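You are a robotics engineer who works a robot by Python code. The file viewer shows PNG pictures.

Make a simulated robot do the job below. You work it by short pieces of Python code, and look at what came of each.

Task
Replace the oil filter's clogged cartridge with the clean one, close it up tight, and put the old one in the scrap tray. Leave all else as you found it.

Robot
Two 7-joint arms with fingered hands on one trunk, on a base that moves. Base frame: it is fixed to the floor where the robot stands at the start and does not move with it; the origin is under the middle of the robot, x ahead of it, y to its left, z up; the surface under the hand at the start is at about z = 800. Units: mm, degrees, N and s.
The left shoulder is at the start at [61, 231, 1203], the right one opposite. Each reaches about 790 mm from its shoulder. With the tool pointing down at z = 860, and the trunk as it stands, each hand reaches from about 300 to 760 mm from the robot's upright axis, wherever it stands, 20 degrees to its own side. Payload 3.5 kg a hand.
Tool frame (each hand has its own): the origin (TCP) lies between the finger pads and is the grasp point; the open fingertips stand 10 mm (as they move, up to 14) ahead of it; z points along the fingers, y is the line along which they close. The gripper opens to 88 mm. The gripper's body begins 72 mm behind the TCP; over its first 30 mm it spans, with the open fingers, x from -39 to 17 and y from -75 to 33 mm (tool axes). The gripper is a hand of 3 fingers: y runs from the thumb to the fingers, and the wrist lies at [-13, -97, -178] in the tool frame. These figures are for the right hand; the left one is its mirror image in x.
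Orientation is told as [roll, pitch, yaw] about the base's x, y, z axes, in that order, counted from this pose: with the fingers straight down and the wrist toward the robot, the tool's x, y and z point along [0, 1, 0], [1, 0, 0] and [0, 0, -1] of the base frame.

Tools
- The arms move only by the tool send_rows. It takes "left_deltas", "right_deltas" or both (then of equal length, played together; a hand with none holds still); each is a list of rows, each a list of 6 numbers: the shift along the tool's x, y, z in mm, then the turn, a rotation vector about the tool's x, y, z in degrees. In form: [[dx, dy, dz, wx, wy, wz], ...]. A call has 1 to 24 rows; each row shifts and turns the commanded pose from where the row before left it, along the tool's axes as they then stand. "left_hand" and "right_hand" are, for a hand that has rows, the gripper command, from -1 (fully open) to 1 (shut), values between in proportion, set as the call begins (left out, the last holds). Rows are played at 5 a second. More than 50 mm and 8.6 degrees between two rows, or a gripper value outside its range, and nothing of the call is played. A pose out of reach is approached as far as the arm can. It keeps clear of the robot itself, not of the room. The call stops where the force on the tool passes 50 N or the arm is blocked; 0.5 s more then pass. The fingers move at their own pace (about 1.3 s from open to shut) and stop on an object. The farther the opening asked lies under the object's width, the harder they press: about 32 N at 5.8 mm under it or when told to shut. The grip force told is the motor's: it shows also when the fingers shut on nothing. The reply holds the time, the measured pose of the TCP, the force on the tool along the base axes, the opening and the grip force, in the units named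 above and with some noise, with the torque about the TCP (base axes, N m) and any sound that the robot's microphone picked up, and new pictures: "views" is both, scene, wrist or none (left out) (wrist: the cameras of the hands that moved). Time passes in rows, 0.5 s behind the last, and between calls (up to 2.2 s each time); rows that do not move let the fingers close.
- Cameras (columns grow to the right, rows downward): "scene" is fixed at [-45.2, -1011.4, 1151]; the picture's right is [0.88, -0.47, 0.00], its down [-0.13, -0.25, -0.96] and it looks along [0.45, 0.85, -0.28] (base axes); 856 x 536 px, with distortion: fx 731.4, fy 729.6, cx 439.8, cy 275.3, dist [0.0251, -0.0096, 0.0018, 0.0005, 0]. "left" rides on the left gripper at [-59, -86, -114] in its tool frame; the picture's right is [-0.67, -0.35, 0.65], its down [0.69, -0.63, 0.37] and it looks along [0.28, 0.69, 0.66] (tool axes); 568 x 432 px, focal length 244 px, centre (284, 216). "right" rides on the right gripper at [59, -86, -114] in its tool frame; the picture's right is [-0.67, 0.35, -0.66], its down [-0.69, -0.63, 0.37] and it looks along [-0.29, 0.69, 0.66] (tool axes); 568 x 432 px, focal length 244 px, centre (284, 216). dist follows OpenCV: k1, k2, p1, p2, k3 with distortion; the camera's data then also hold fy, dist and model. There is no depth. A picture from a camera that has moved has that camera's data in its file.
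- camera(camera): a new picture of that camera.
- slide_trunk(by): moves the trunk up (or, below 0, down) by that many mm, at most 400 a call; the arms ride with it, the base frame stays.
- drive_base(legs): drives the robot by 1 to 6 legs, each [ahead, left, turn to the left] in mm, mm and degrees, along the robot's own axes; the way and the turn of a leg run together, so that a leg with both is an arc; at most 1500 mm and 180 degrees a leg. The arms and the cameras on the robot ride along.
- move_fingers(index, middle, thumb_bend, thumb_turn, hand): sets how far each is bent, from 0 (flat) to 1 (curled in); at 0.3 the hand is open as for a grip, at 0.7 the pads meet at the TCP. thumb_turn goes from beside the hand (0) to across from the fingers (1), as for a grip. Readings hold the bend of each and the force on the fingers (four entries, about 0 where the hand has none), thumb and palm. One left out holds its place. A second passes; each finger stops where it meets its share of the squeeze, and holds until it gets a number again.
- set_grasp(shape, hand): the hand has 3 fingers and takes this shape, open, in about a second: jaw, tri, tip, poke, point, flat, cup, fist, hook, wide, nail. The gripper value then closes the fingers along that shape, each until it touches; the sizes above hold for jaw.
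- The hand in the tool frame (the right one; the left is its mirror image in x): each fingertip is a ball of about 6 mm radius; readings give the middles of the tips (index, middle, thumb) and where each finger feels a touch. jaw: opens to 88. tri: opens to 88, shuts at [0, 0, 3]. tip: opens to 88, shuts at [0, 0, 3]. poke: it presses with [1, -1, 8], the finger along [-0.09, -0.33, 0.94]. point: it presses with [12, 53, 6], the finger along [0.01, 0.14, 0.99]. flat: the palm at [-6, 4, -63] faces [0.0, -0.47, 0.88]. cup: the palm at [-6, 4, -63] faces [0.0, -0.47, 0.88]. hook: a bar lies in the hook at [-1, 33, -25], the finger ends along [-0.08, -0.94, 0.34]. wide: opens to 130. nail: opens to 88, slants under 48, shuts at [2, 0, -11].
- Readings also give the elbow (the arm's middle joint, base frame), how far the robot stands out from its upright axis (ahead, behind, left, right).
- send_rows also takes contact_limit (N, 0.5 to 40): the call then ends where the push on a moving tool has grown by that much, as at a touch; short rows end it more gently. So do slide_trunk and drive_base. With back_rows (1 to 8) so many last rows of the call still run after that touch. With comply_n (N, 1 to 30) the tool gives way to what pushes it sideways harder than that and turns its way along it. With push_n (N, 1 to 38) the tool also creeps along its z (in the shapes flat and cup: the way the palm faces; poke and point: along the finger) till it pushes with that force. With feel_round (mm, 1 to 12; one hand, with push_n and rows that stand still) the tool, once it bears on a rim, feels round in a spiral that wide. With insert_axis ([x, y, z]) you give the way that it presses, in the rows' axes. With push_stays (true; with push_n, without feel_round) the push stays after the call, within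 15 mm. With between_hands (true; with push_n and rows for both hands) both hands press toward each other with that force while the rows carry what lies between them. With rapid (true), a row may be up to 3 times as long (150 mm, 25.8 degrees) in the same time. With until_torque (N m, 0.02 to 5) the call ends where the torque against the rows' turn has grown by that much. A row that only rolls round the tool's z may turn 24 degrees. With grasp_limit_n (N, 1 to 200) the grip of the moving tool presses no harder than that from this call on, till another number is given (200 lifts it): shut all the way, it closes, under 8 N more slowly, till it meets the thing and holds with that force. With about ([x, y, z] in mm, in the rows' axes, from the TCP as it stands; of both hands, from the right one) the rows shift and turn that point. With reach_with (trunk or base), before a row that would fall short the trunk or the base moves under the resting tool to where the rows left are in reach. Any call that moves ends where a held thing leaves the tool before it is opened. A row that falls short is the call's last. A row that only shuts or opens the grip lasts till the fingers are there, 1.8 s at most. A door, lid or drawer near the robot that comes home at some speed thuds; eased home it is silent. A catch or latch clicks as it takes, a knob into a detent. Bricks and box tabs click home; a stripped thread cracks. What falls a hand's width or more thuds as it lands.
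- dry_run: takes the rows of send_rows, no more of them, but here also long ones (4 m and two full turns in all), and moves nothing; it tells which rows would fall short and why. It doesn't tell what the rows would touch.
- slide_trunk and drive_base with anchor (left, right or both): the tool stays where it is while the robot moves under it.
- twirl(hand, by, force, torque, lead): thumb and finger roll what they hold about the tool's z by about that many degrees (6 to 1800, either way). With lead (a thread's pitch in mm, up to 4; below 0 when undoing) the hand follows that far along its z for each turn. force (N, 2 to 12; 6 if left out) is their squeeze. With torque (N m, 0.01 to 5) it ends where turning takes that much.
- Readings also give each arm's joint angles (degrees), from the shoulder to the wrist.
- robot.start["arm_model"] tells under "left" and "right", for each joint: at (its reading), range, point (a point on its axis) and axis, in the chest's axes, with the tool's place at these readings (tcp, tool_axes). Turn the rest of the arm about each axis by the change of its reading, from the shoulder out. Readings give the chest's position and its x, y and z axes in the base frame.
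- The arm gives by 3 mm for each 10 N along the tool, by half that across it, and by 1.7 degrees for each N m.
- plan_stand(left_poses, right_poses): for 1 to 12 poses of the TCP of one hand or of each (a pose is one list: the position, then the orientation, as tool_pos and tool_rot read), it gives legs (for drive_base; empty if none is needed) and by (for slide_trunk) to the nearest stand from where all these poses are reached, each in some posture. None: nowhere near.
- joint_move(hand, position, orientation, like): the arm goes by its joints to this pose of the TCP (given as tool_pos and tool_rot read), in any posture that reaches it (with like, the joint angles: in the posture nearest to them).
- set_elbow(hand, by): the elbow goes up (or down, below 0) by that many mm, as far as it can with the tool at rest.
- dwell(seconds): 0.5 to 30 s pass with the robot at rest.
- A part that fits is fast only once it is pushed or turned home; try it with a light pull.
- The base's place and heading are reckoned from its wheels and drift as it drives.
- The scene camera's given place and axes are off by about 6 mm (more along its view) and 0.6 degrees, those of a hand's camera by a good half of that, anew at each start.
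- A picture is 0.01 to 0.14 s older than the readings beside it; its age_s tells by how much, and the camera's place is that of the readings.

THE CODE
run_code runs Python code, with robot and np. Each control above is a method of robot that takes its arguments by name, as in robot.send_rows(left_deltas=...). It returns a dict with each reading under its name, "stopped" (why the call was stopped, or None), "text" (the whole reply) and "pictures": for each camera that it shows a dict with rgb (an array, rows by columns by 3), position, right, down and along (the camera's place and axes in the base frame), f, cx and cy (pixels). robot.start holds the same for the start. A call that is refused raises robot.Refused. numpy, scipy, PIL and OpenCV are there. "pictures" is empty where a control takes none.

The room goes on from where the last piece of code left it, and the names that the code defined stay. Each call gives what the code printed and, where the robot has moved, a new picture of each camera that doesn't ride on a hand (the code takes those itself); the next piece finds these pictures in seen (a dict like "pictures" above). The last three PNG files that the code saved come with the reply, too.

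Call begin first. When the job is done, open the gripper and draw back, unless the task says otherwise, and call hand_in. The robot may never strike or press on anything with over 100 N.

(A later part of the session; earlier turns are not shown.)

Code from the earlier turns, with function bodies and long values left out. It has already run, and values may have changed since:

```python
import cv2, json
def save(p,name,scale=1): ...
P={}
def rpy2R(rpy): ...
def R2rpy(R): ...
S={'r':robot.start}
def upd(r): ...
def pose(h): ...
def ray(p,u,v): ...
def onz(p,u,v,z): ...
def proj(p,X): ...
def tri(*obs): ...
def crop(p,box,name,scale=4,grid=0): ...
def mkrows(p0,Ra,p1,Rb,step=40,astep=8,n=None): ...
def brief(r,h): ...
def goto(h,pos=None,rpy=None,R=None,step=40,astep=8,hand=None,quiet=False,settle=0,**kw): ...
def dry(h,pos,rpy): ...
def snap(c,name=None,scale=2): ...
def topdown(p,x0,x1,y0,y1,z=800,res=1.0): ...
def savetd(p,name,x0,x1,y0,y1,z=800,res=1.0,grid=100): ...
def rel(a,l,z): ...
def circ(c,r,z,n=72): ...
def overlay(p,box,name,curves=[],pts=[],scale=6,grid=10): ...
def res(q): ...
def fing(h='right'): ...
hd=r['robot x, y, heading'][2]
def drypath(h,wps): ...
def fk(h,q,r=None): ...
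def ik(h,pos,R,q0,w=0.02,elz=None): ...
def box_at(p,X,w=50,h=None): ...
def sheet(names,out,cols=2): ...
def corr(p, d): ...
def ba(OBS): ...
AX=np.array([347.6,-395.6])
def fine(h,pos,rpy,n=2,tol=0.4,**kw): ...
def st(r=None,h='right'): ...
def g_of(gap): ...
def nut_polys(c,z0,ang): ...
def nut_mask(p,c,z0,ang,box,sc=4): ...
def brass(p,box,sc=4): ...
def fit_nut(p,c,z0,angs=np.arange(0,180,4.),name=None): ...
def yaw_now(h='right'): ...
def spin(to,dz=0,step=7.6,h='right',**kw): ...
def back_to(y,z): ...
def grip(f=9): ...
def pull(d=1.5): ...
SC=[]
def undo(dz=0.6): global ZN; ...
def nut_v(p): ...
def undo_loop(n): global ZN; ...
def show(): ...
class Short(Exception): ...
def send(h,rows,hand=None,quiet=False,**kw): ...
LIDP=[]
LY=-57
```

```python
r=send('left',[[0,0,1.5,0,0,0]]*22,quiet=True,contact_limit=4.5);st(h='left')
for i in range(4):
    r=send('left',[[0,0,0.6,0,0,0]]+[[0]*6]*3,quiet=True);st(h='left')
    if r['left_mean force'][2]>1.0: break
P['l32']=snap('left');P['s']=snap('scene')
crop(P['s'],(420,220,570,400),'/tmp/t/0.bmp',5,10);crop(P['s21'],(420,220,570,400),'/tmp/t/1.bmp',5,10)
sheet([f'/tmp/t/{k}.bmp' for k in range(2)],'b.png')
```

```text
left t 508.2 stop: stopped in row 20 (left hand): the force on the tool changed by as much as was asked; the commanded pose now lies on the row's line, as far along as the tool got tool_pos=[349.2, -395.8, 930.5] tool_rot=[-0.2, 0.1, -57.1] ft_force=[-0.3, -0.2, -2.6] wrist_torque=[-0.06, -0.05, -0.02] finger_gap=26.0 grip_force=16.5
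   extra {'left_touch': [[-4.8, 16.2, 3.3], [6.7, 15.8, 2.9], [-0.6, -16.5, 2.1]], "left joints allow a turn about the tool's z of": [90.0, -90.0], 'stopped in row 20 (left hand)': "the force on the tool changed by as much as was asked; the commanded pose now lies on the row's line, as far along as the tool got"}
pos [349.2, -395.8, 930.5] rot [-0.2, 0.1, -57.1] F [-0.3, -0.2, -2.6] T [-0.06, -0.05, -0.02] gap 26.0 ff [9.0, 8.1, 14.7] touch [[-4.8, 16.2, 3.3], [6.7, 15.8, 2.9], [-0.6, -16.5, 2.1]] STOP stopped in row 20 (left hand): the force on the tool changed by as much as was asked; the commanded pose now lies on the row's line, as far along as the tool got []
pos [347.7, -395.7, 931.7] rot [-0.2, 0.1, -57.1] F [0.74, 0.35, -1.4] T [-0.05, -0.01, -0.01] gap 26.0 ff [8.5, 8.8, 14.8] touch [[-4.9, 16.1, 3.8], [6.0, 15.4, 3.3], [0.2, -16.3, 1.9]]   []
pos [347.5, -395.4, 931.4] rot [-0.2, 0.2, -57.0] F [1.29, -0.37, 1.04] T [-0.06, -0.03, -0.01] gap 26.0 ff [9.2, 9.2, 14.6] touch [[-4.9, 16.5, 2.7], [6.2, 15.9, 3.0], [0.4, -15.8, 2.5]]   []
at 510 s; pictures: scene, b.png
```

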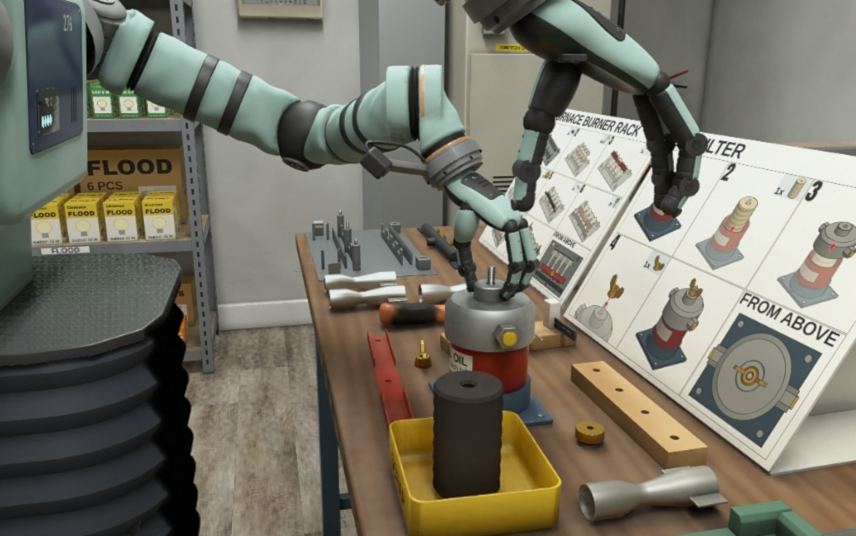

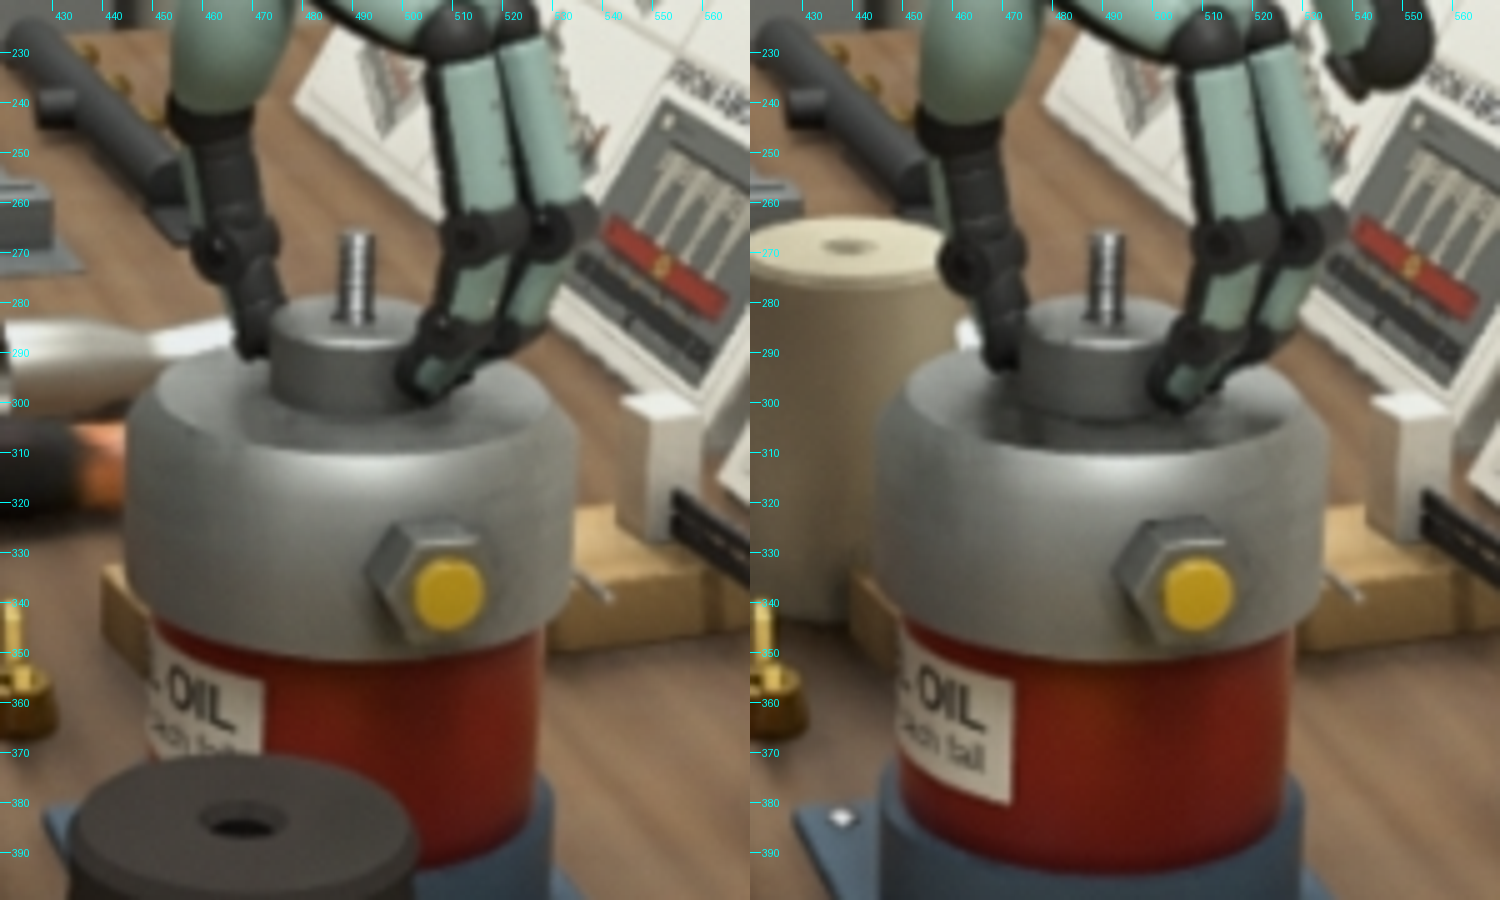

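```python
send('left',[[0]*6]*2,hand=g_of(56),quiet=True);st(h='left')
goto('left',[*AX,990],[0,0,LY],step=10,quiet=True,contact_limit=4);st(h='left')
goto('left',[*AX,1040],[0,0,LY],step=25,quiet=True)
goto('left',[420,-150,1060],[0,0,-45],step=30,quiet=True)
goto('left',[450,50,1080],[0,0,-35],step=30,quiet=True);st(h='left')
send('right',[[0]*6]*2,hand=g_of(25),quiet=True)
goto('right',[290,-480,1050],[0,0,hd],step=30,quiet=True)
goto('right',[329,-274.5,1020],[0,0,0],step=30,quiet=True);st();print(S['r']['right_joint angles'],S['r']['right_elbow'])
goto('right',[330,-274.5,852],[0,0,0],step=20,quiet=True,contact_limit=5);st();print(S['r']['right_joint angles'],S['r']['right_elbow'])
fine('right',np.array([330.6,-274.5,850.5]),[0,0,0]);st()
P['n6']=snap('right')
cv=[circ((330.6,-274.5),10,800),circ((330.6,-274.5),8.5,811.5)]
overlay(P['n6'],(190,210,320,340),'/tmp/t/0.bmp',cv,[],6,10);overlay(P['n5'],(190,210,320,340),'/tmp/t/1.bmp',cv,[],6,10)
sheet([f'/tmp/t/{k}.bmp' for k in range(2)],'a.png')
print(fit_nut(P['n6'],(330.6,-274.5),800))
```

```text
pos [347.3, -395.5, 931.5] rot [-0.2, 0.3, -57.0] F [0.14, -0.27, -0.14] T [0.0, 0.02, 0.0] gap 55.4 ff [0.0, 0.0, 0.0] touch None   []
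pos [348.1, -394.4, 988.4] rot [0.0, -0.3, -57.1] F [-0.1, -0.2, 0.4] T [0.03, 0.0, 0.01] gap 55.7 ff [0.1, 0.0, 0.0] touch None   []
pos [449.8, 46.5, 1079.8] rot [-0.1, -0.5, -35.1] F [-0.2, -0.5, 0.2] T [-0.01, 0.0, 0.0] gap 55.7 ff [0.0, 0.0, 0.1] touch None   []
pos [327.3, -273.0, 1019.9] rot [0.1, -0.2, -0.3] F [0.5, 0.6, 0.2] T [0.02, -0.02, 0.02] gap 23.5 ff [0.0, 0.0, 0.0] touch None   []
[78.2, 30.8, -58.0, 114.9, 85.9, -119.1, 114.8] [156.5, -556.8, 1130.5]
pos [330.6, -274.8, 851.9] rot [0.1, -0.1, 0.2] F [-0.2, 1.1, 0.5] T [0.01, -0.01, 0.01] gap 23.5 ff [0.0, 0.1, 0.0] touch None   []
[59.8, 26.2, -68.6, 105.6, 53.5, -98.1, 102.3] [114.4, -549.4, 1026.8]
pos [332.1, -273.9, 851.4] rot [-0.3, 0.1, -0.4] F [-0.1, 0.2, -0.2] T [0.0, -0.01, 0.0] gap 23.5 ff [0.1, 0.0, 0.0] touch None   []
70.0
at 535 s; pictures: scene, a.png
```

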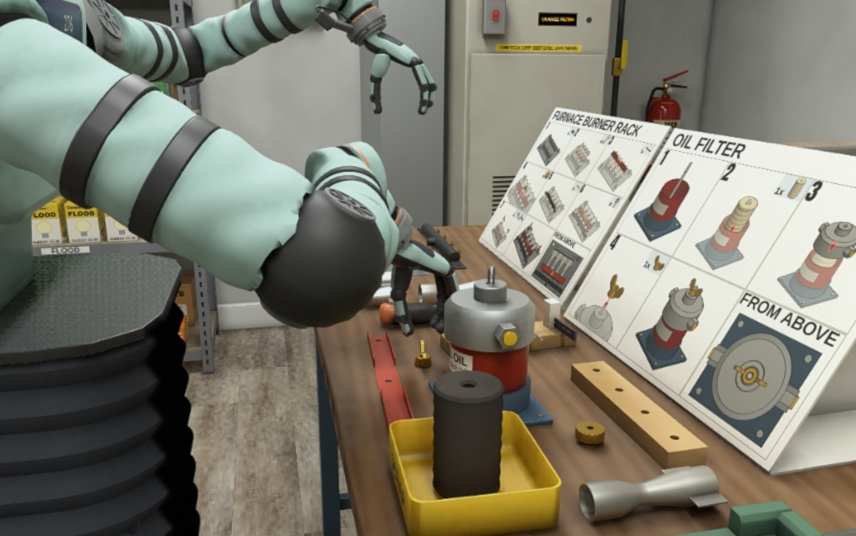

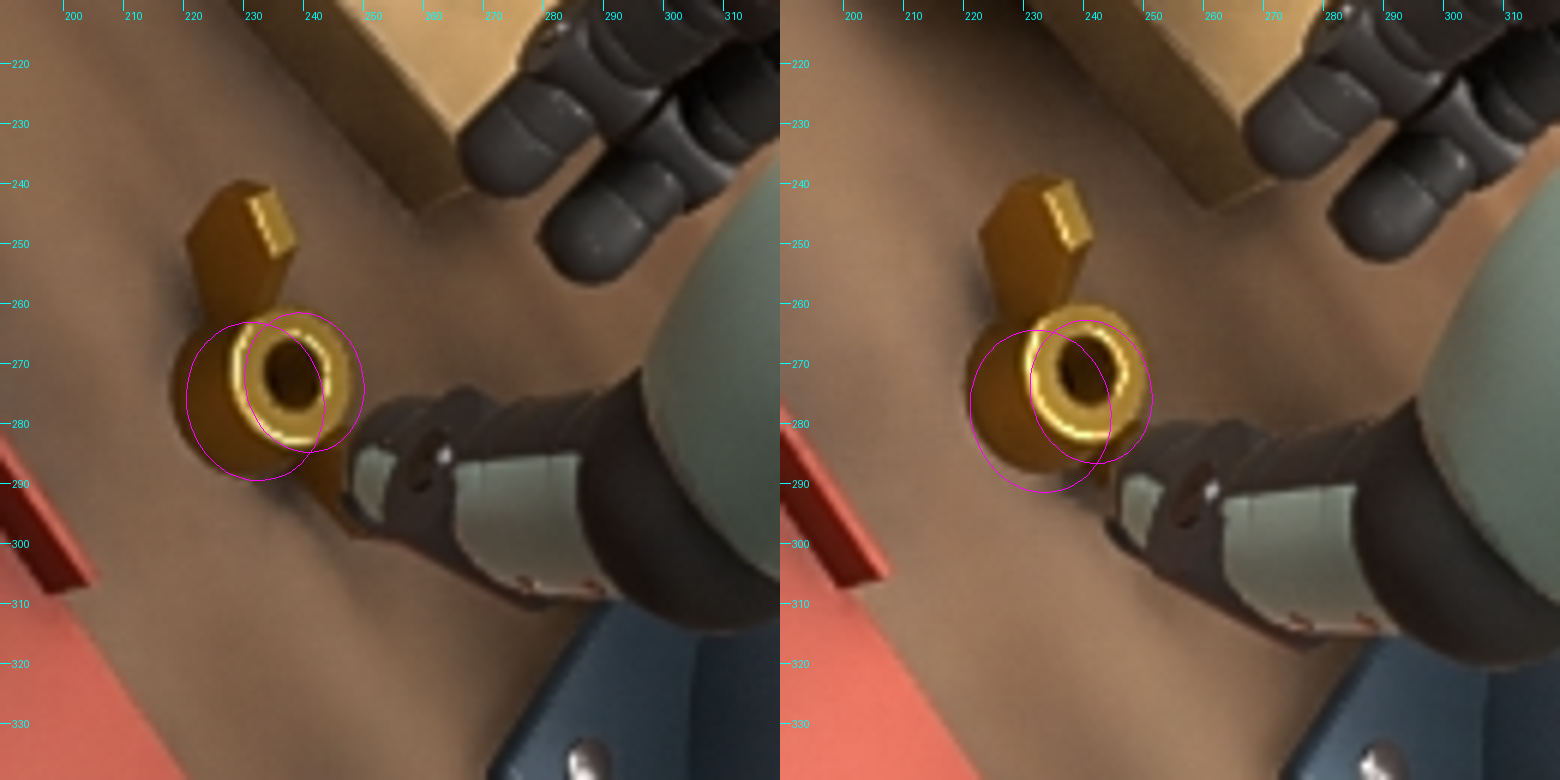

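```python
NY=-8
r=goto('right',[330.6,-274.0,818],[0,0,NY],step=4,quiet=True,contact_limit=3);st()
fine('right',np.array([330.6,-274.0,816]),[0,0,NY],tol=0.7);st()
r=send('right',[[0,0,0.8,0,0,0]]*12,quiet=True,contact_limit=2.2);st()
p,_=pose('right')
if p[2]<810.3: send('right',[[0,0,-(810.5-p[2]),0,0,0],[0]*6],quiet=True)
r=send('right',[[0]*6]*4,hand=1,grasp_limit_n=9,quiet=True);st();fing()
NUT_PICK=pose('right')
r=send('right',[[0,0,-5,0,0,0]]*6+[[0]*6]*2,quiet=True);st()
P['n7']=snap('right');P['s']=snap('scene')
crop(P['n7'],(220,200,330,310),'/tmp/t/0.bmp',7,10);crop(P['n1'],(220,200,330,310),'/tmp/t/1.bmp',7,10)
sheet([f'/tmp/t/{k}.bmp' for k in range(2)],'a.png');crop(P['s'],(380,280,470,380),'b.png',8,10)
```

```text
pos [329.5, -273.2, 819.3] rot [0.0, 0.3, -8.0] F [-1.0, -0.4, 0.2] T [-0.01, -0.01, -0.01] gap 23.5 ff [0.1, 0.0, 0.1] touch None   []
pos [331.4, -275.1, 815.5] rot [0.2, -0.3, -7.9] F [-0.3, 0.8, 0.3] T [0.0, 0.02, 0.03] gap 23.5 ff [0.0, 0.0, 0.0] touch None   []
right t 540.7 stop: stopped in row 9 (right hand): the force on the tool changed by as much as was asked; the commanded pose now lies on the row's line, as far along as the tool got tool_pos=[331.7, -274.5, 810.4] tool_rot=[0.2, -0.2, -7.9] ft_force=[-0.7, 0.3, 0.3] wrist_torque=[0.01, -0.01, 0.0] finger_gap=24.6 grip_force=0.0
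   extra {"right joints allow a turn about the tool's z of": [60.0, -60.0], 'stopped in row 9 (right hand)': "the force on the tool changed by as much as was asked; the commanded pose now lies on the row's line, as far along as the tool got"}
pos [331.7, -274.5, 810.4] rot [0.2, -0.2, -7.9] F [-0.7, 0.3, 0.3] T [0.01, -0.01, 0.0] gap 24.6 ff [0.0, 0.0, 0.1] touch None STOP stopped in row 9 (right hand): the force on the tool changed by as much as was asked; the commanded pose now lies on the row's line, as far along as the tool got []
pos [331.5, -274.5, 810.4] rot [0.2, -0.2, -7.9] F [0.28, -0.19, 0.12] T [-0.03, 0.0, -0.01] gap 13.8 ff [4.3, 4.9, 8.2] touch [[5.2, 10.5, 3.4], [-4.0, 9.7, 2.9], [0.5, -6.5, 2.1]]   []
{'right_finger_gap': 13.8, 'right_shape': 'tri', 'right_bend': [0.64, 0.64, 0.65, 1.0], 'right_finger forces': [4.3, 4.9, 0.0, 0.0, 8.2, 0.1], 'right_fingertips': [[6.9, 13.2, 3.3], [-6.9, 13.2, 3.3], [-0.3, -10.5, 1.9]], 'right_touch': [[5.2, 10.5, 3.4], [-4.0, 9.7, 2.9], [0.5, -6.5, 2.1]]}
pos [329.9, -274.5, 839.4] rot [0.2, -0.3, -7.9] F [-0.51, -0.34, -0.04] T [-0.02, 0.0, 0.01] gap 13.8 ff [4.4, 5.2, 8.1] touch [[4.3, 10.6, 3.8], [-4.0, 9.9, 2.7], [0.2, -8.0, 1.9]]   []
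at 544 s; pictures: scene, a.png, b.png
```

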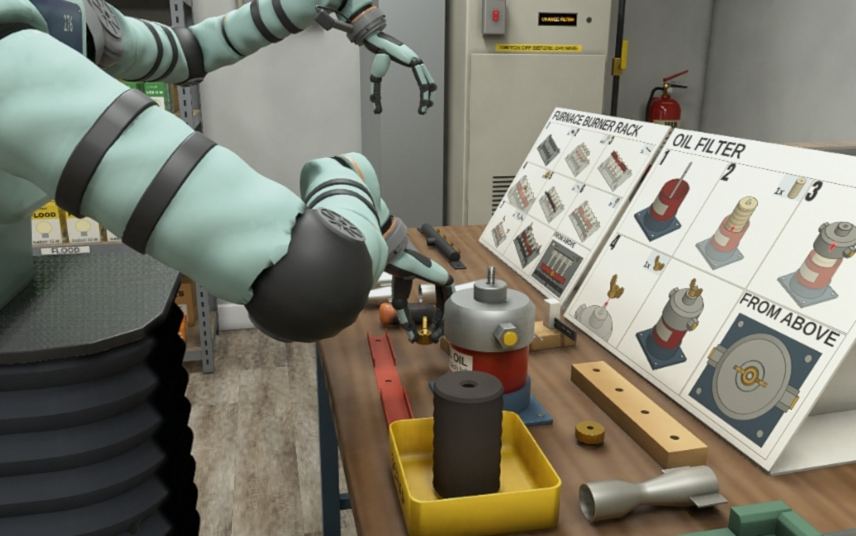

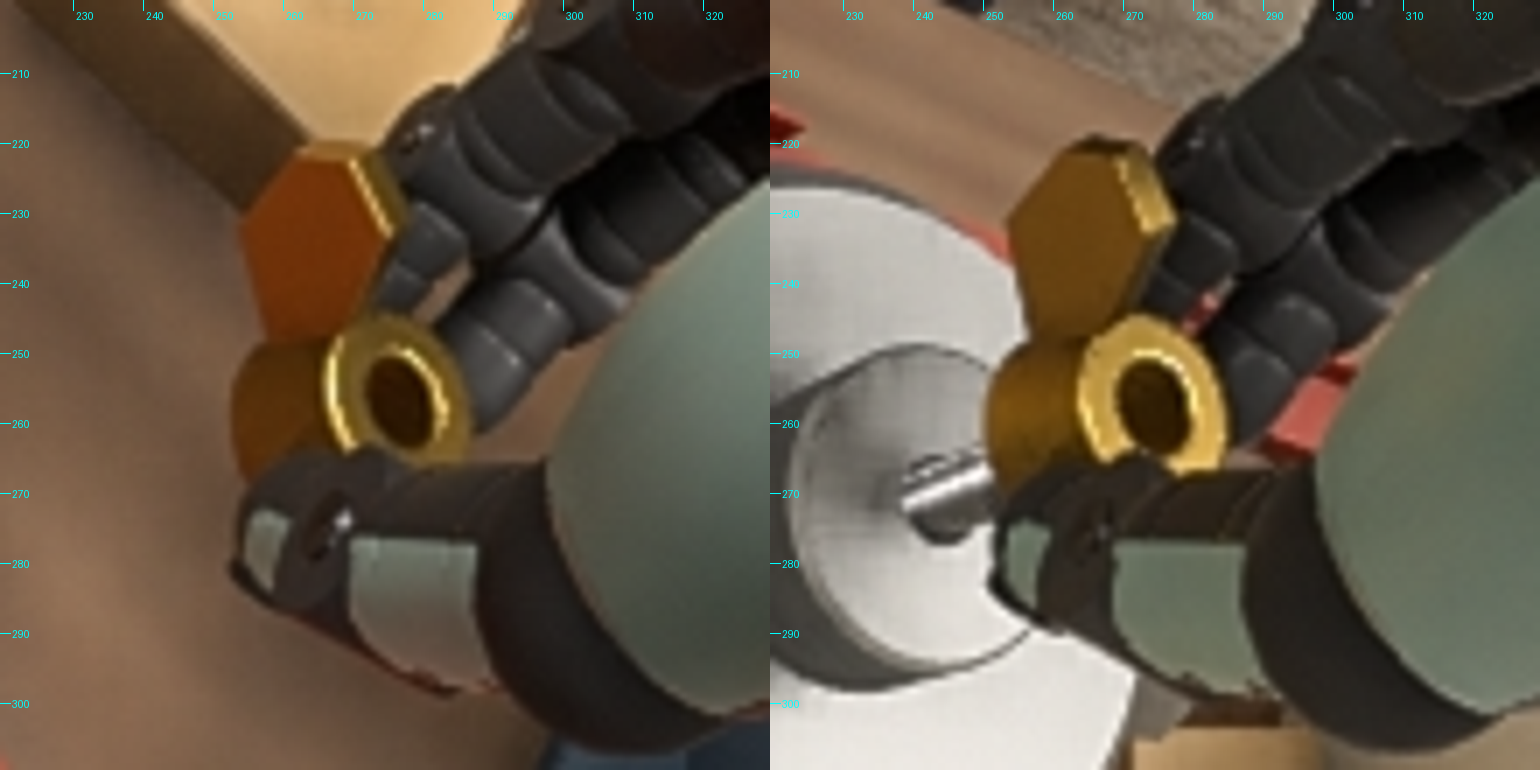

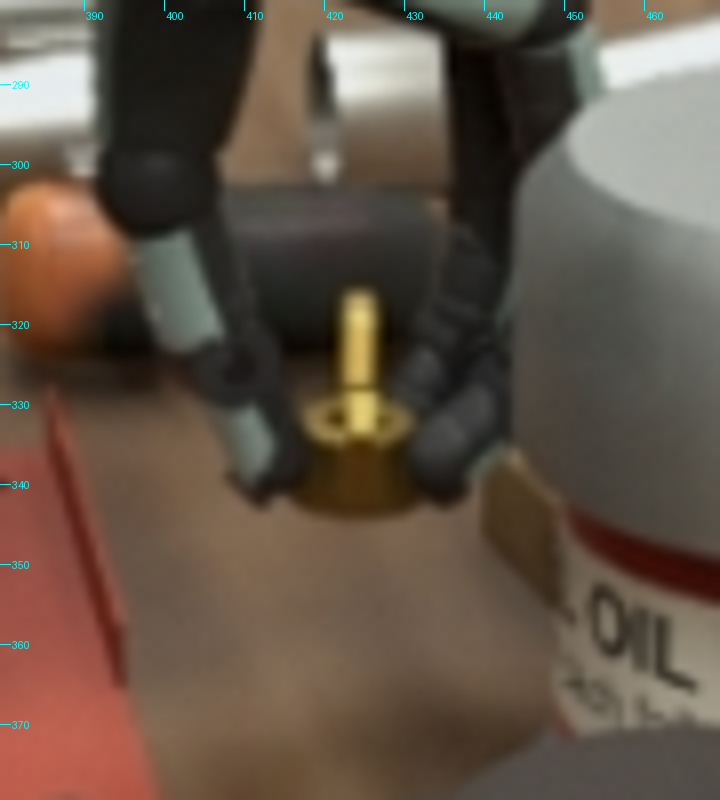

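```python
goto('right',[329,-274.5,1000],[0,0,NY],step=20,quiet=True)
goto('right',[*AX,995],[0,0,-25],step=20,quiet=True)
HV=[]
for k,y in enumerate((-25,60,125)):
    if k: spin(y,step=8)
    R_=rpy2R([0,0,y]);tgt=np.array([*AX,971.])-R_@np.array([0,1.2,0])
    goto('right',tgt,[0,0,y],step=6,quiet=True,contact_limit=3)
    fine('right',tgt,[0,0,y],tol=0.7);st()
    s=snap('scene');w=snap('right');HV.append((pose('right'),s,w))
    crop(s,(465,230,520,295),f'/tmp/t/{k}.bmp',10,5);crop(w,(225,215,305,295),f'/tmp/t/{k+3}.bmp',7,10)
sheet([f'/tmp/t/{k}.bmp' for k in range(6)],'b.png',3)
```

```text
pos [346.7, -394.5, 971.7] rot [0.0, -0.1, -25.2] F [-0.1, 0.1, -0.8] T [0.02, 0.01, 0.0] gap 14.0 ff [3.7, 4.8, 7.5] touch [[5.1, 9.9, 2.9], [-4.9, 8.8, 2.5], [0.4, -6.4, 2.1]]   []
pos [346.6, -399.4, 971.5] rot [-0.2, 0.0, 60.0] F [0.1, 0.3, -0.5] T [-0.01, -0.02, 0.03] gap 12.1 ff [3.9, 5.4, 7.5] touch [[4.9, 9.7, 3.0], [-5.6, 8.1, 2.8], [0.4, -6.9, 2.9]]   []
pos [348.4, -396.8, 970.6] rot [-0.1, 0.1, 125.3] F [-0.5, -0.1, -0.6] T [0.01, 0.03, 0.01] gap 10.9 ff [6.3, 7.2, 7.9] touch [[3.5, 9.0, 3.3], [-3.7, 8.8, 3.5], [1.1, -7.7, 3.0]]   []
at 558 s; pictures: scene, b.png
```

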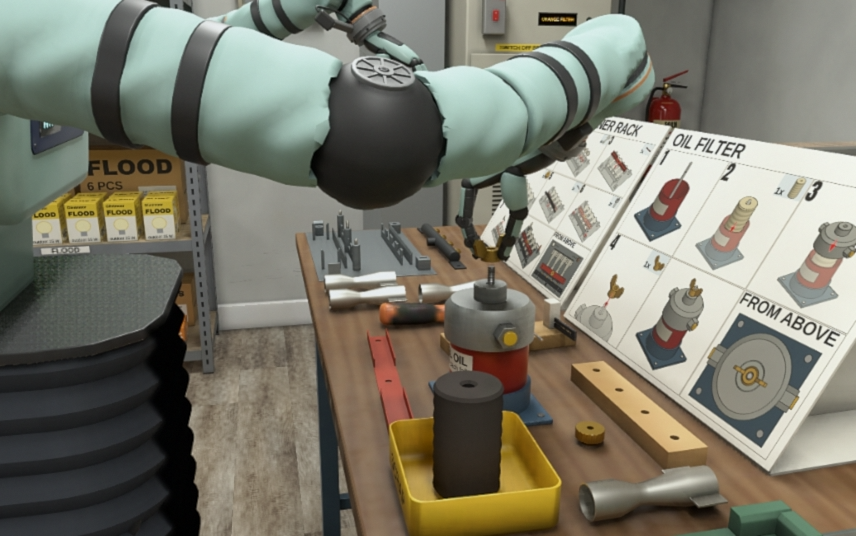

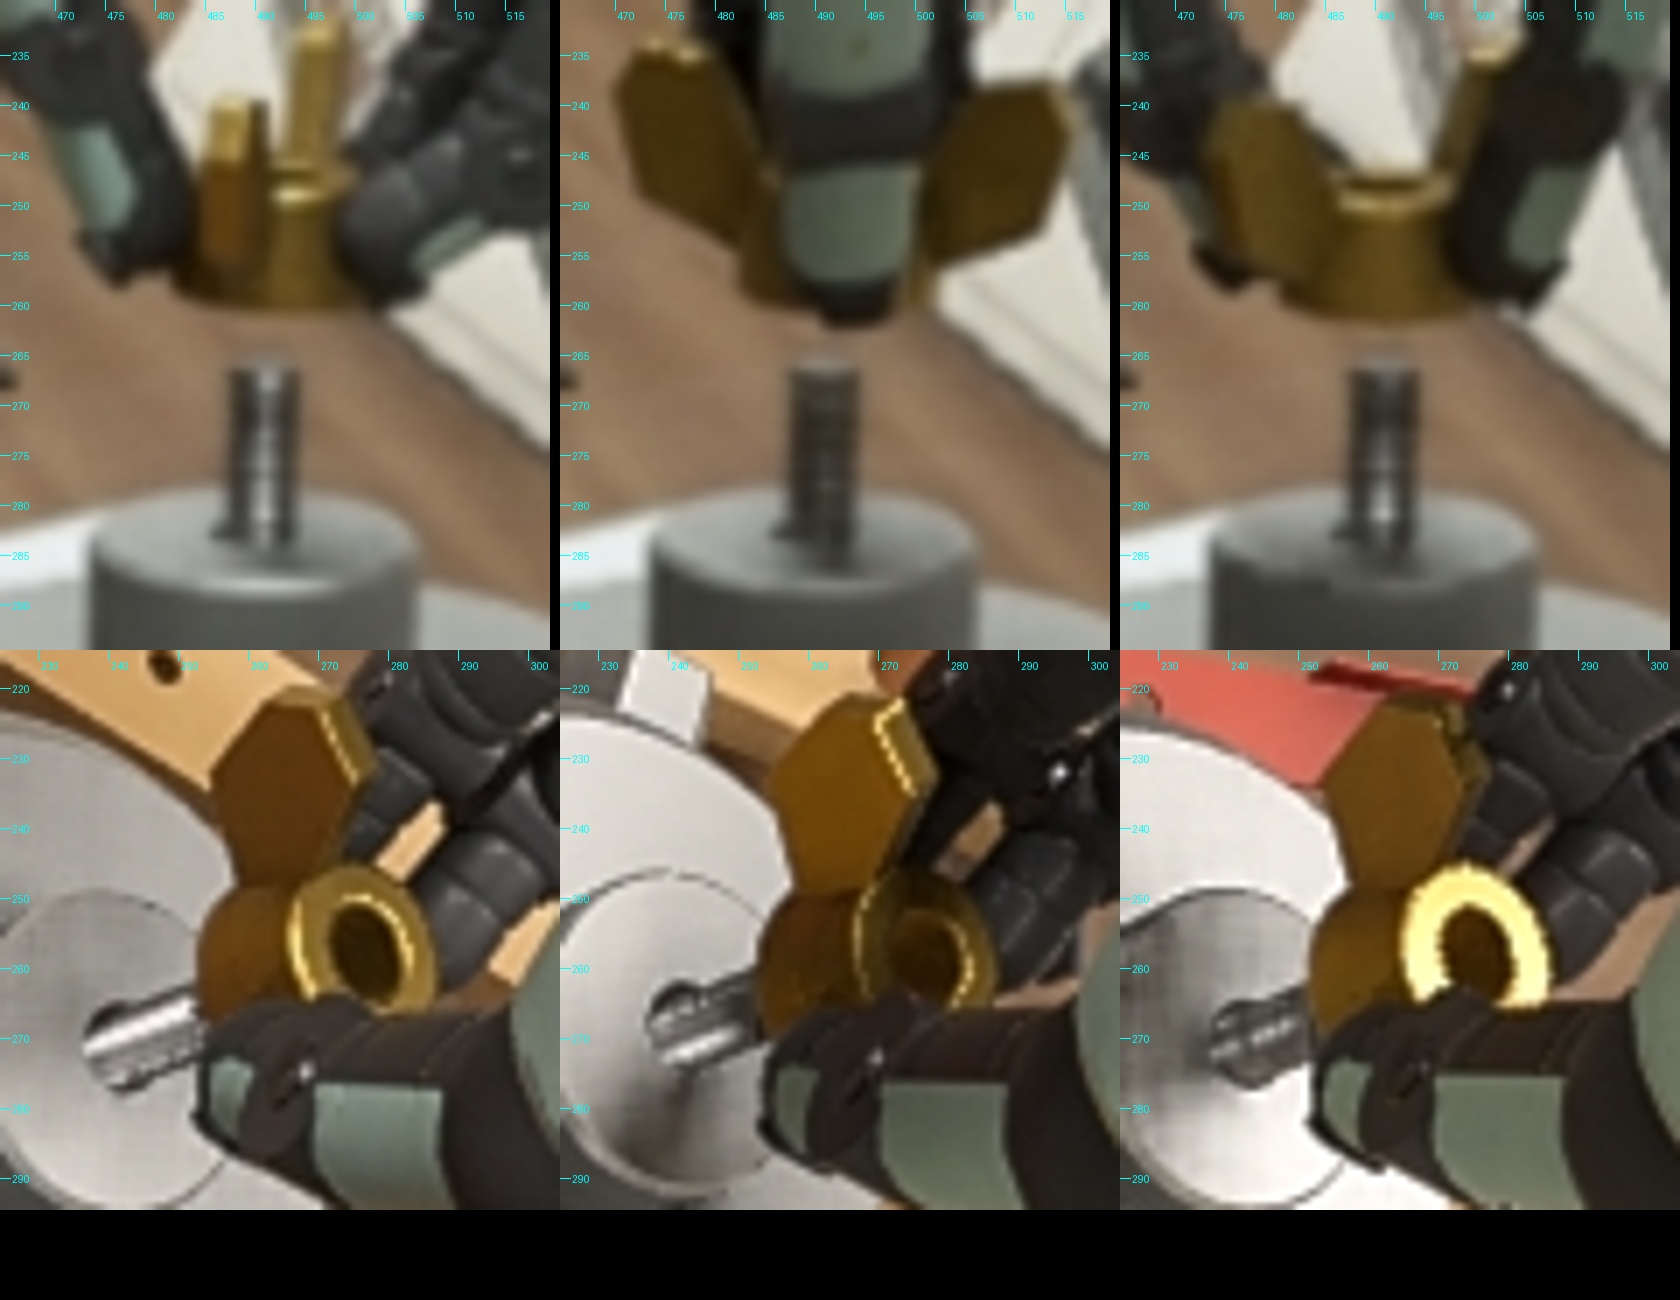

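```python
r=send('right',[[0,0,1,0,0,0]]*24,quiet=True,contact_limit=2.5);st()
r=send('right',[[0,0,0.5,0,0,0]]+[[0]*6]*3,quiet=True);st()
s=snap('scene');w=snap('right')
crop(s,(460,235,520,300),'/tmp/t/0.bmp',10,5);crop(w,(225,215,305,295),'/tmp/t/1.bmp',8,10);crop(SC[-1],(460,235,520,300),'/tmp/t/2.bmp',10,5)
sheet([f'/tmp/t/{k}.bmp' for k in range(3)],'b.png',3)
```

```text
right t 560.8 stop: stopped in row 12 (right hand): the force on the tool changed by as much as was asked; the commanded pose now lies on the row's line, as far along as the tool got tool_pos=[348.9, -395.7, 961.2] tool_rot=[-0.1, 0.1, 125.3] ft_force=[0.1, -0.5, -1.1] wrist_torque=[0.01, 0.03, -0.03] finger_gap=13.7 grip_force=7.6
   extra {'right_touch': [[3.2, 10.1, 2.5], [-5.0, 9.8, 4.3], [0.0, -8.0, 2.0]], "right joints allow a turn about the tool's z of": [180.0, -20.0], 'stopped in row 12 (right hand)': "the force on the tool changed by as much as was asked; the commanded pose now lies on the row's line, as far along as the tool got"}
pos [348.9, -395.7, 961.2] rot [-0.1, 0.1, 125.3] F [0.1, -0.5, -1.1] T [0.01, 0.03, -0.03] gap 13.7 ff [5.7, 5.8, 7.0] touch [[3.2, 10.1, 2.5], [-5.0, 9.8, 4.3], [0.0, -8.0, 2.0]] STOP stopped in row 12 (right hand): the force on the tool changed by as much as was asked; the commanded pose now lies on the row's line, as far along as the tool got []
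pos [349.0, -395.6, 961.0] rot [-0.1, 0.1, 125.3] F [-0.08, -0.41, 1.14] T [-0.03, 0.0, -0.03] gap 13.3 ff [4.6, 4.9, 5.8] touch [[4.4, 9.8, 3.6], [-4.6, 10.5, 3.3], [-0.2, -8.3, 1.7]]   []
at 562 s; pictures: scene, b.png
```

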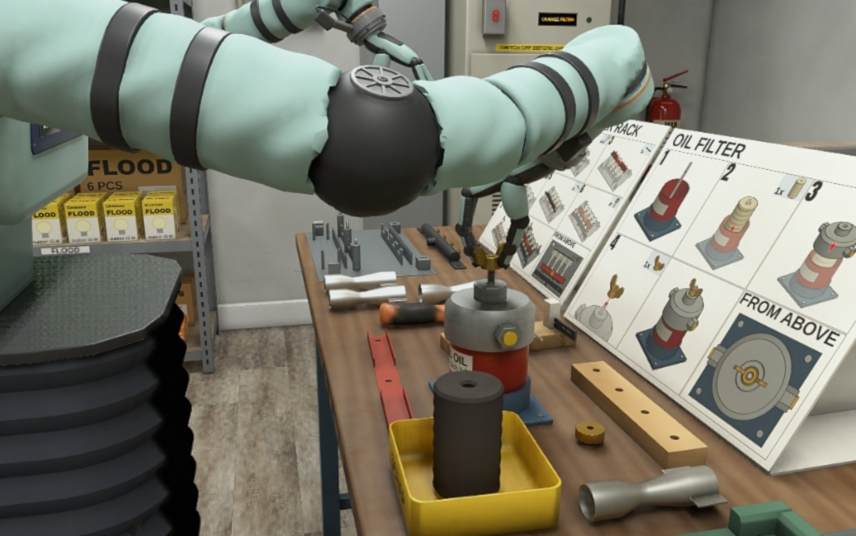

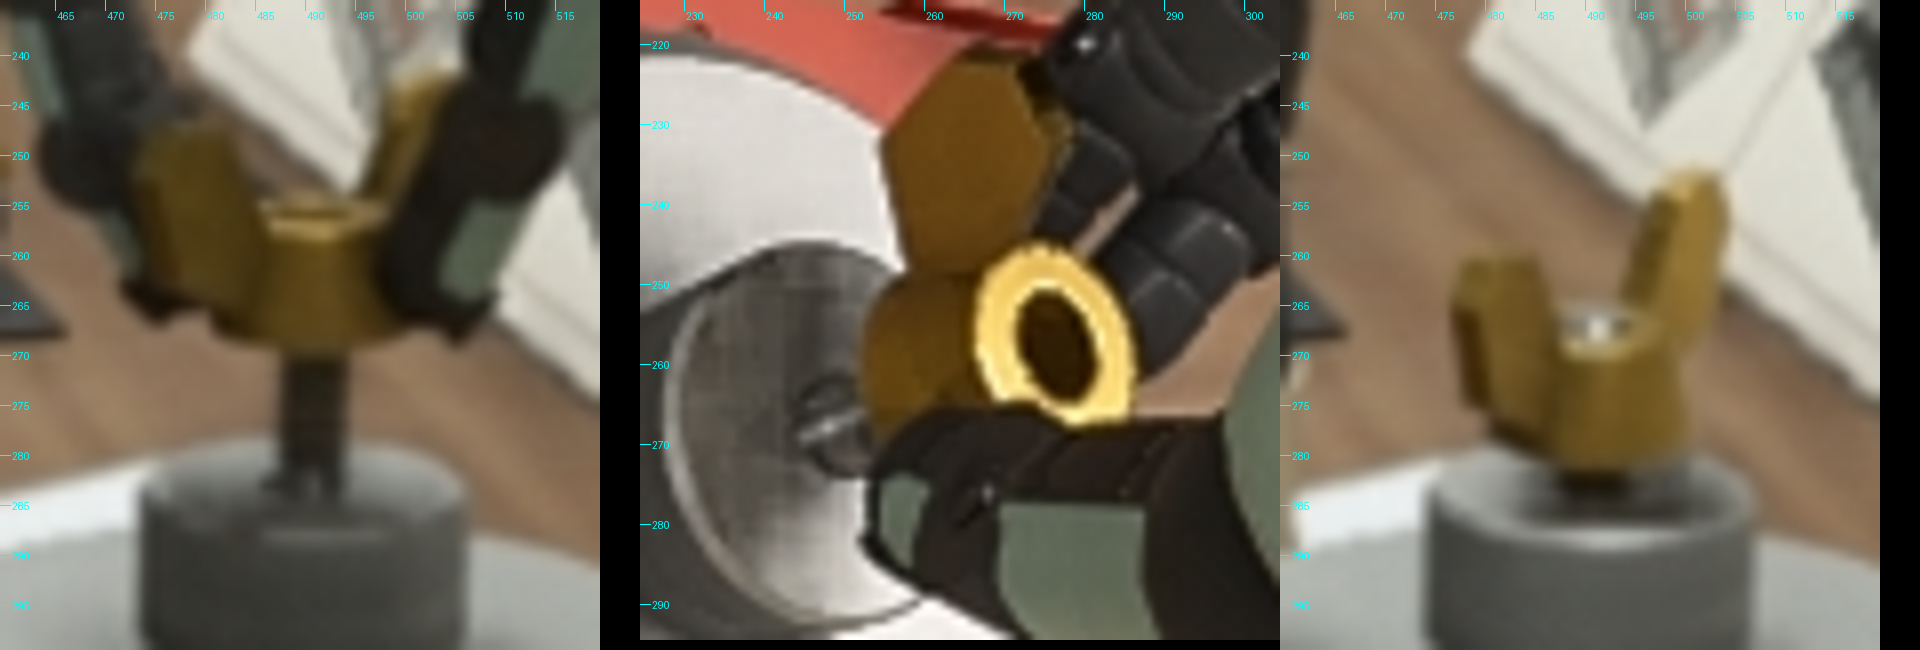

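```python
def hole_c(p,guess,rad=9):
    im=cv2.resize(np.asarray(p['rgb']).astype(np.uint8),None,fx=4,fy=4,interpolation=cv2.INTER_CUBIC)
    g=im.astype(float).sum(2);Y,X=np.mgrid[:g.shape[0],:g.shape[1]]
    m=np.hypot(X-(guess[0]+.5)*4,Y-(guess[1]+.5)*4)<rad*4
    th=(np.percentile(g[m],10)+np.percentile(g[m],90))/2
    n,lab=cv2.connectedComponents(((g<th)&m).astype(np.uint8));k=lab[int((guess[1]+.5)*4),int((guess[0]+.5)*4)]
    ys,xs=np.nonzero(lab==k);return xs.mean()/4-.375,ys.mean()/4-.375
p,R_=pose('right')
u,v=hole_c(w,(276.3,257.8));print(u,v,onz(w,u,v,p[2]+1.2))
print('lid hole now',onz(w,249,267.5,935))
print('on rod (ref, yaw140)',onz(P['t2'],274.3,257.3,954.5+1.2))
print('n1',onz(P['n1'],274.5,257.5,969.8+1.2),onz(P['n1'],244,271,935))
overlay(w,(215,215,305,305),'/tmp/t/0.bmp',[circ(AX,3.5,935),circ(AX,17,935),circ(AX,4,p[2]+1.2),circ(AX,10,p[2]-10.4)],[],9,10)
overlay(P['t2'],(215,215,305,305),'/tmp/t/1.bmp',[circ(AX,3.5,935),circ(AX,17,935),circ(AX,4,954.5+1.2),circ(AX,10,954.5-10.4)],[],9,10)
sheet([f'/tmp/t/{k}.bmp' for k in range(2)],'b.png')
```

```text
276.6176220204313 257.92522701475593 [ 345.95007356 -394.70519777  962.2       ]
lid hole now [ 345.10575551 -396.84077418  935.        ]
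on rod (ref, yaw140) [ 346.60847715 -396.45174087  955.7       ]
n1 [ 346.32948142 -398.19270129  971.        ] [ 346.77906962 -397.18060051  935.        ]
at 562 s; pictures: b.png
```

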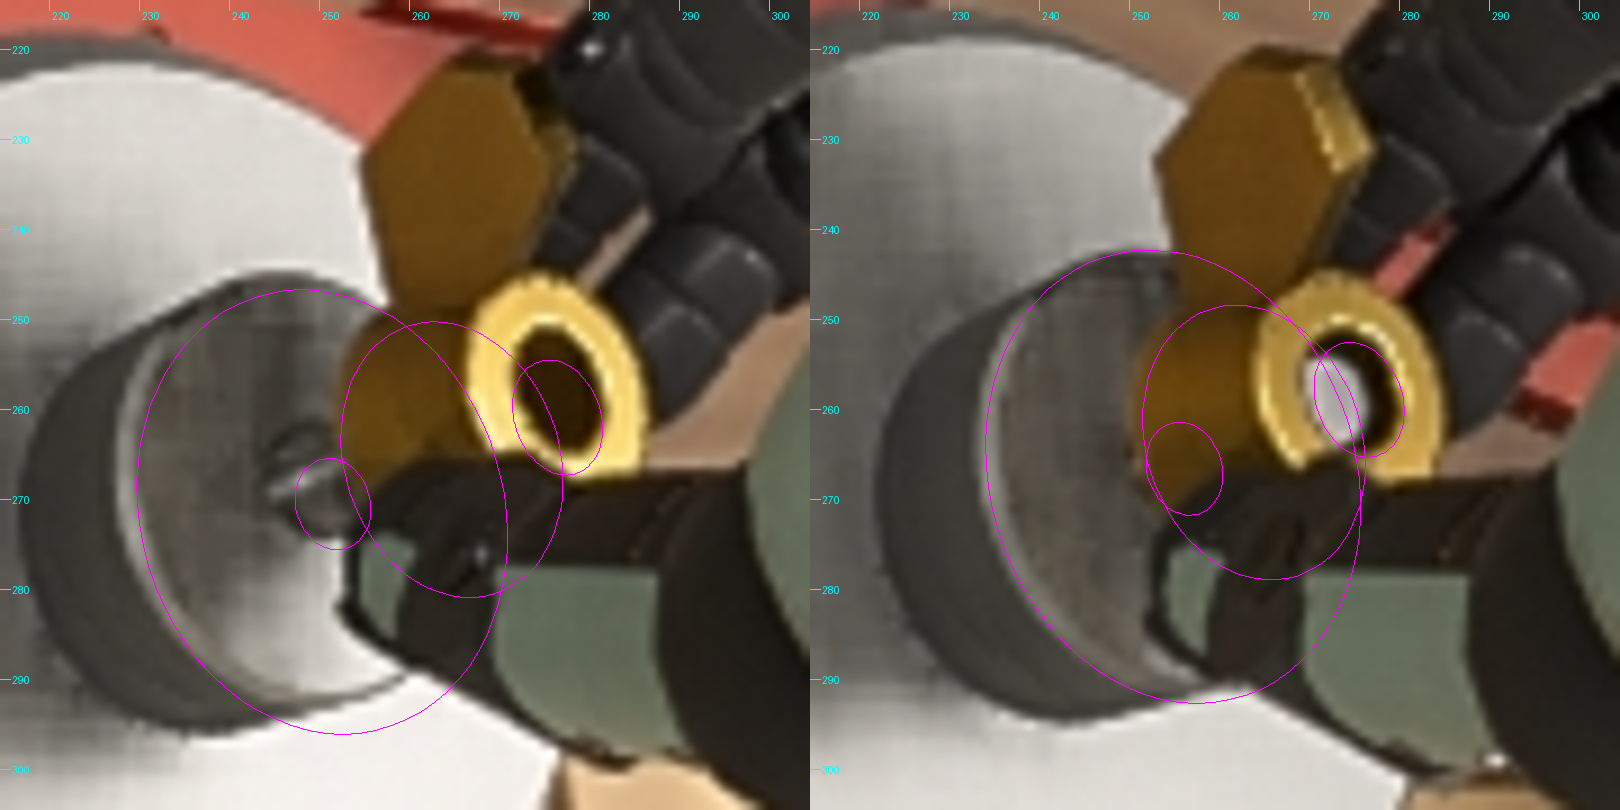

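```python
p,R_=pose('right')
d=R_.T@np.array([-0.5,-1.7,0])
r=send('right',[[0,0,-1.5,0,0,0],[float(d[0]),float(d[1]),0,0,0,0],[0]*6,[0]*6],quiet=True);st()
w=snap('right');p,R_=pose('right');u,v=hole_c(w,(276.3,257.8));print(onz(w,u,v,p[2]+1.2))
for i in range(8):
    r=send('right',[[0,0,0.8,0,0,0]]+[[0]*6]*3,quiet=True);print(r['right_tool_pos'],r['right_mean force'])
    if r['right_mean force'][2]>1.5: break
s=snap('scene');w=snap('right')
crop(s,(460,235,520,300),'/tmp/t/0.bmp',10,5);crop(w,(225,215,305,295),'/tmp/t/1.bmp',8,10)
sheet([f'/tmp/t/{k}.bmp' for k in range(2)],'b.png',2)
```

```text
pos [348.6, -397.1, 962.6] rot [-0.1, 0.1, 125.3] F [-0.42, 0.0, -0.33] T [-0.05, 0.03, 0.01] gap 13.4 ff [4.6, 5.2, 5.5] touch [[3.3, 9.2, 2.7], [-4.1, 9.9, 4.0], [0.0, -8.4, 2.0]]   []
[ 345.35838719 -396.53915919  963.8       ]
[349.9, -397.7, 961.6] [0.09, 0.3, -0.18]
[349.8, -397.7, 961.7] [0.43, -0.01, -0.4]
[348.9, -396.6, 959.8] [0.19, 0.64, -0.38]
[349.1, -396.3, 959.3] [0.0, -0.21, -0.31]
[349.4, -397.7, 958.2] [-0.02, 0.12, -0.6]
[348.7, -398.4, 957.4] [0.07, 0.02, -0.15]
[349.5, -398.1, 955.9] [0.0, 0.26, -0.27]
[348.2, -397.9, 956.9] [0.22, 0.16, -0.44]
at 570 s; pictures: scene, b.png
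```

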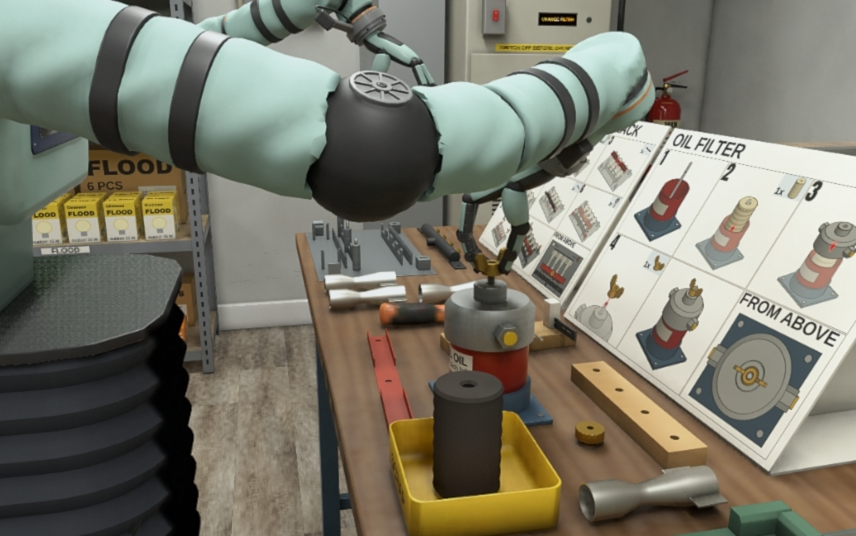

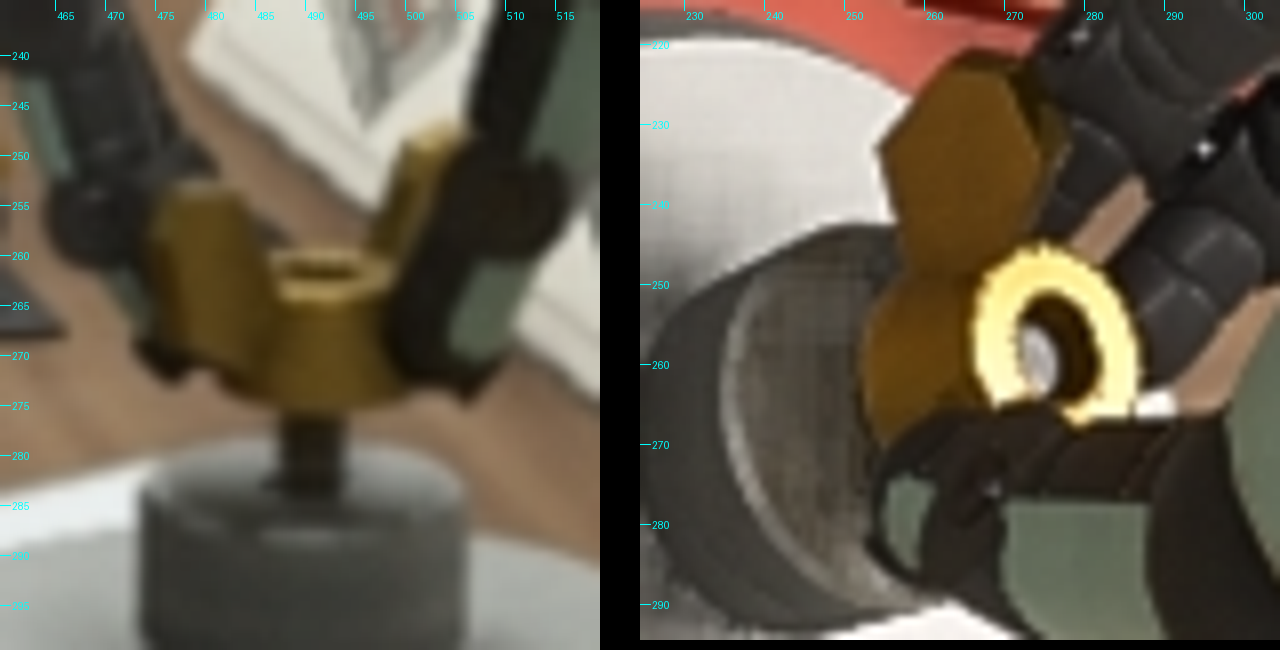

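```python
for i in range(14):
    r=send('right',[[0,0,0.8,0,0,0]]+[[0]*6]*3,quiet=True);print(r['right_tool_pos'],r['right_mean force'])
    if r['right_mean force'][2]>1.5: break
s0=snap('scene')
print('---')
if r['right_tool_pos'][2]<951.5:
    for y in (85,45,5,-38):
        r=spin(y,dz=-0.2,step=5,until_torque=0.25)
        if r['stopped']: st();break
        r=send('right',[[0]*6]*2,quiet=True);st()
s=snap('scene');w=snap('right')
crop(s0,(460,235,520,300),'/tmp/t/0.bmp',10,5);crop(s,(460,235,520,300),'/tmp/t/1.bmp',10,5);crop(w,(225,215,305,295),'/tmp/t/2.bmp',8,10)
sheet([f'/tmp/t/{k}.bmp' for k in range(3)],'b.png',3)
```

```text
[349.1, -396.9, 954.6] [0.0, -0.17, -0.06]
[350.2, -397.8, 954.7] [-0.01, 0.44, -0.49]
[349.0, -397.3, 954.0] [0.0, 0.03, -0.1]
[347.6, -397.7, 952.4] [1.25, 0.86, 0.24]
[348.3, -399.0, 952.4] [0.65, 0.79, -0.18]
[348.3, -399.1, 952.0] [1.0, 2.21, -0.15]
[347.8, -398.5, 950.7] [0.71, 1.44, -0.55]
[347.7, -398.5, 950.5] [1.2, 2.01, 1.17]
[347.7, -398.5, 950.2] [1.23, 2.48, 2.74]
---
pos [347.3, -398.7, 949.5] rot [0.1, 0.0, 85.4] F [0.88, 1.97, 0.95] T [0.06, -0.01, 0.09] gap 13.7 ff [7.0, 6.9, 7.8] touch [[5.0, 9.5, 3.0], [-4.3, 9.5, 4.6], [-0.3, -8.1, 1.8]]   []
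pos [346.9, -398.7, 949.5] rot [0.0, 0.1, 44.8] F [-0.64, 2.48, 1.97] T [-0.02, -0.03, 0.04] gap 11.7 ff [6.3, 4.6, 7.3] touch [[4.6, 10.9, 2.5], [-4.7, 10.0, 4.4], [0.6, -6.8, 3.7]]   []
pos [348.5, -399.3, 948.6] rot [0.0, 0.2, 4.8] F [-2.06, 1.17, 0.65] T [0.02, 0.04, 0.1] gap 11.6 ff [5.2, 2.4, 8.8] touch [[6.4, 8.6, 2.6], [-4.9, 7.6, 2.1], [1.1, -7.6, 3.6]]   []
pos [346.7, -397.8, 949.3] rot [0.1, 0.1, -38.1] F [-3.46, 1.68, 0.95] T [0.01, -0.02, 0.03] gap 11.6 ff [4.6, 2.0, 10.6] touch [[5.4, 7.6, 2.2], [-4.3, 6.9, 2.5], [1.4, -8.5, 3.0]]   []
at 590 s; pictures: scene, b.png
```

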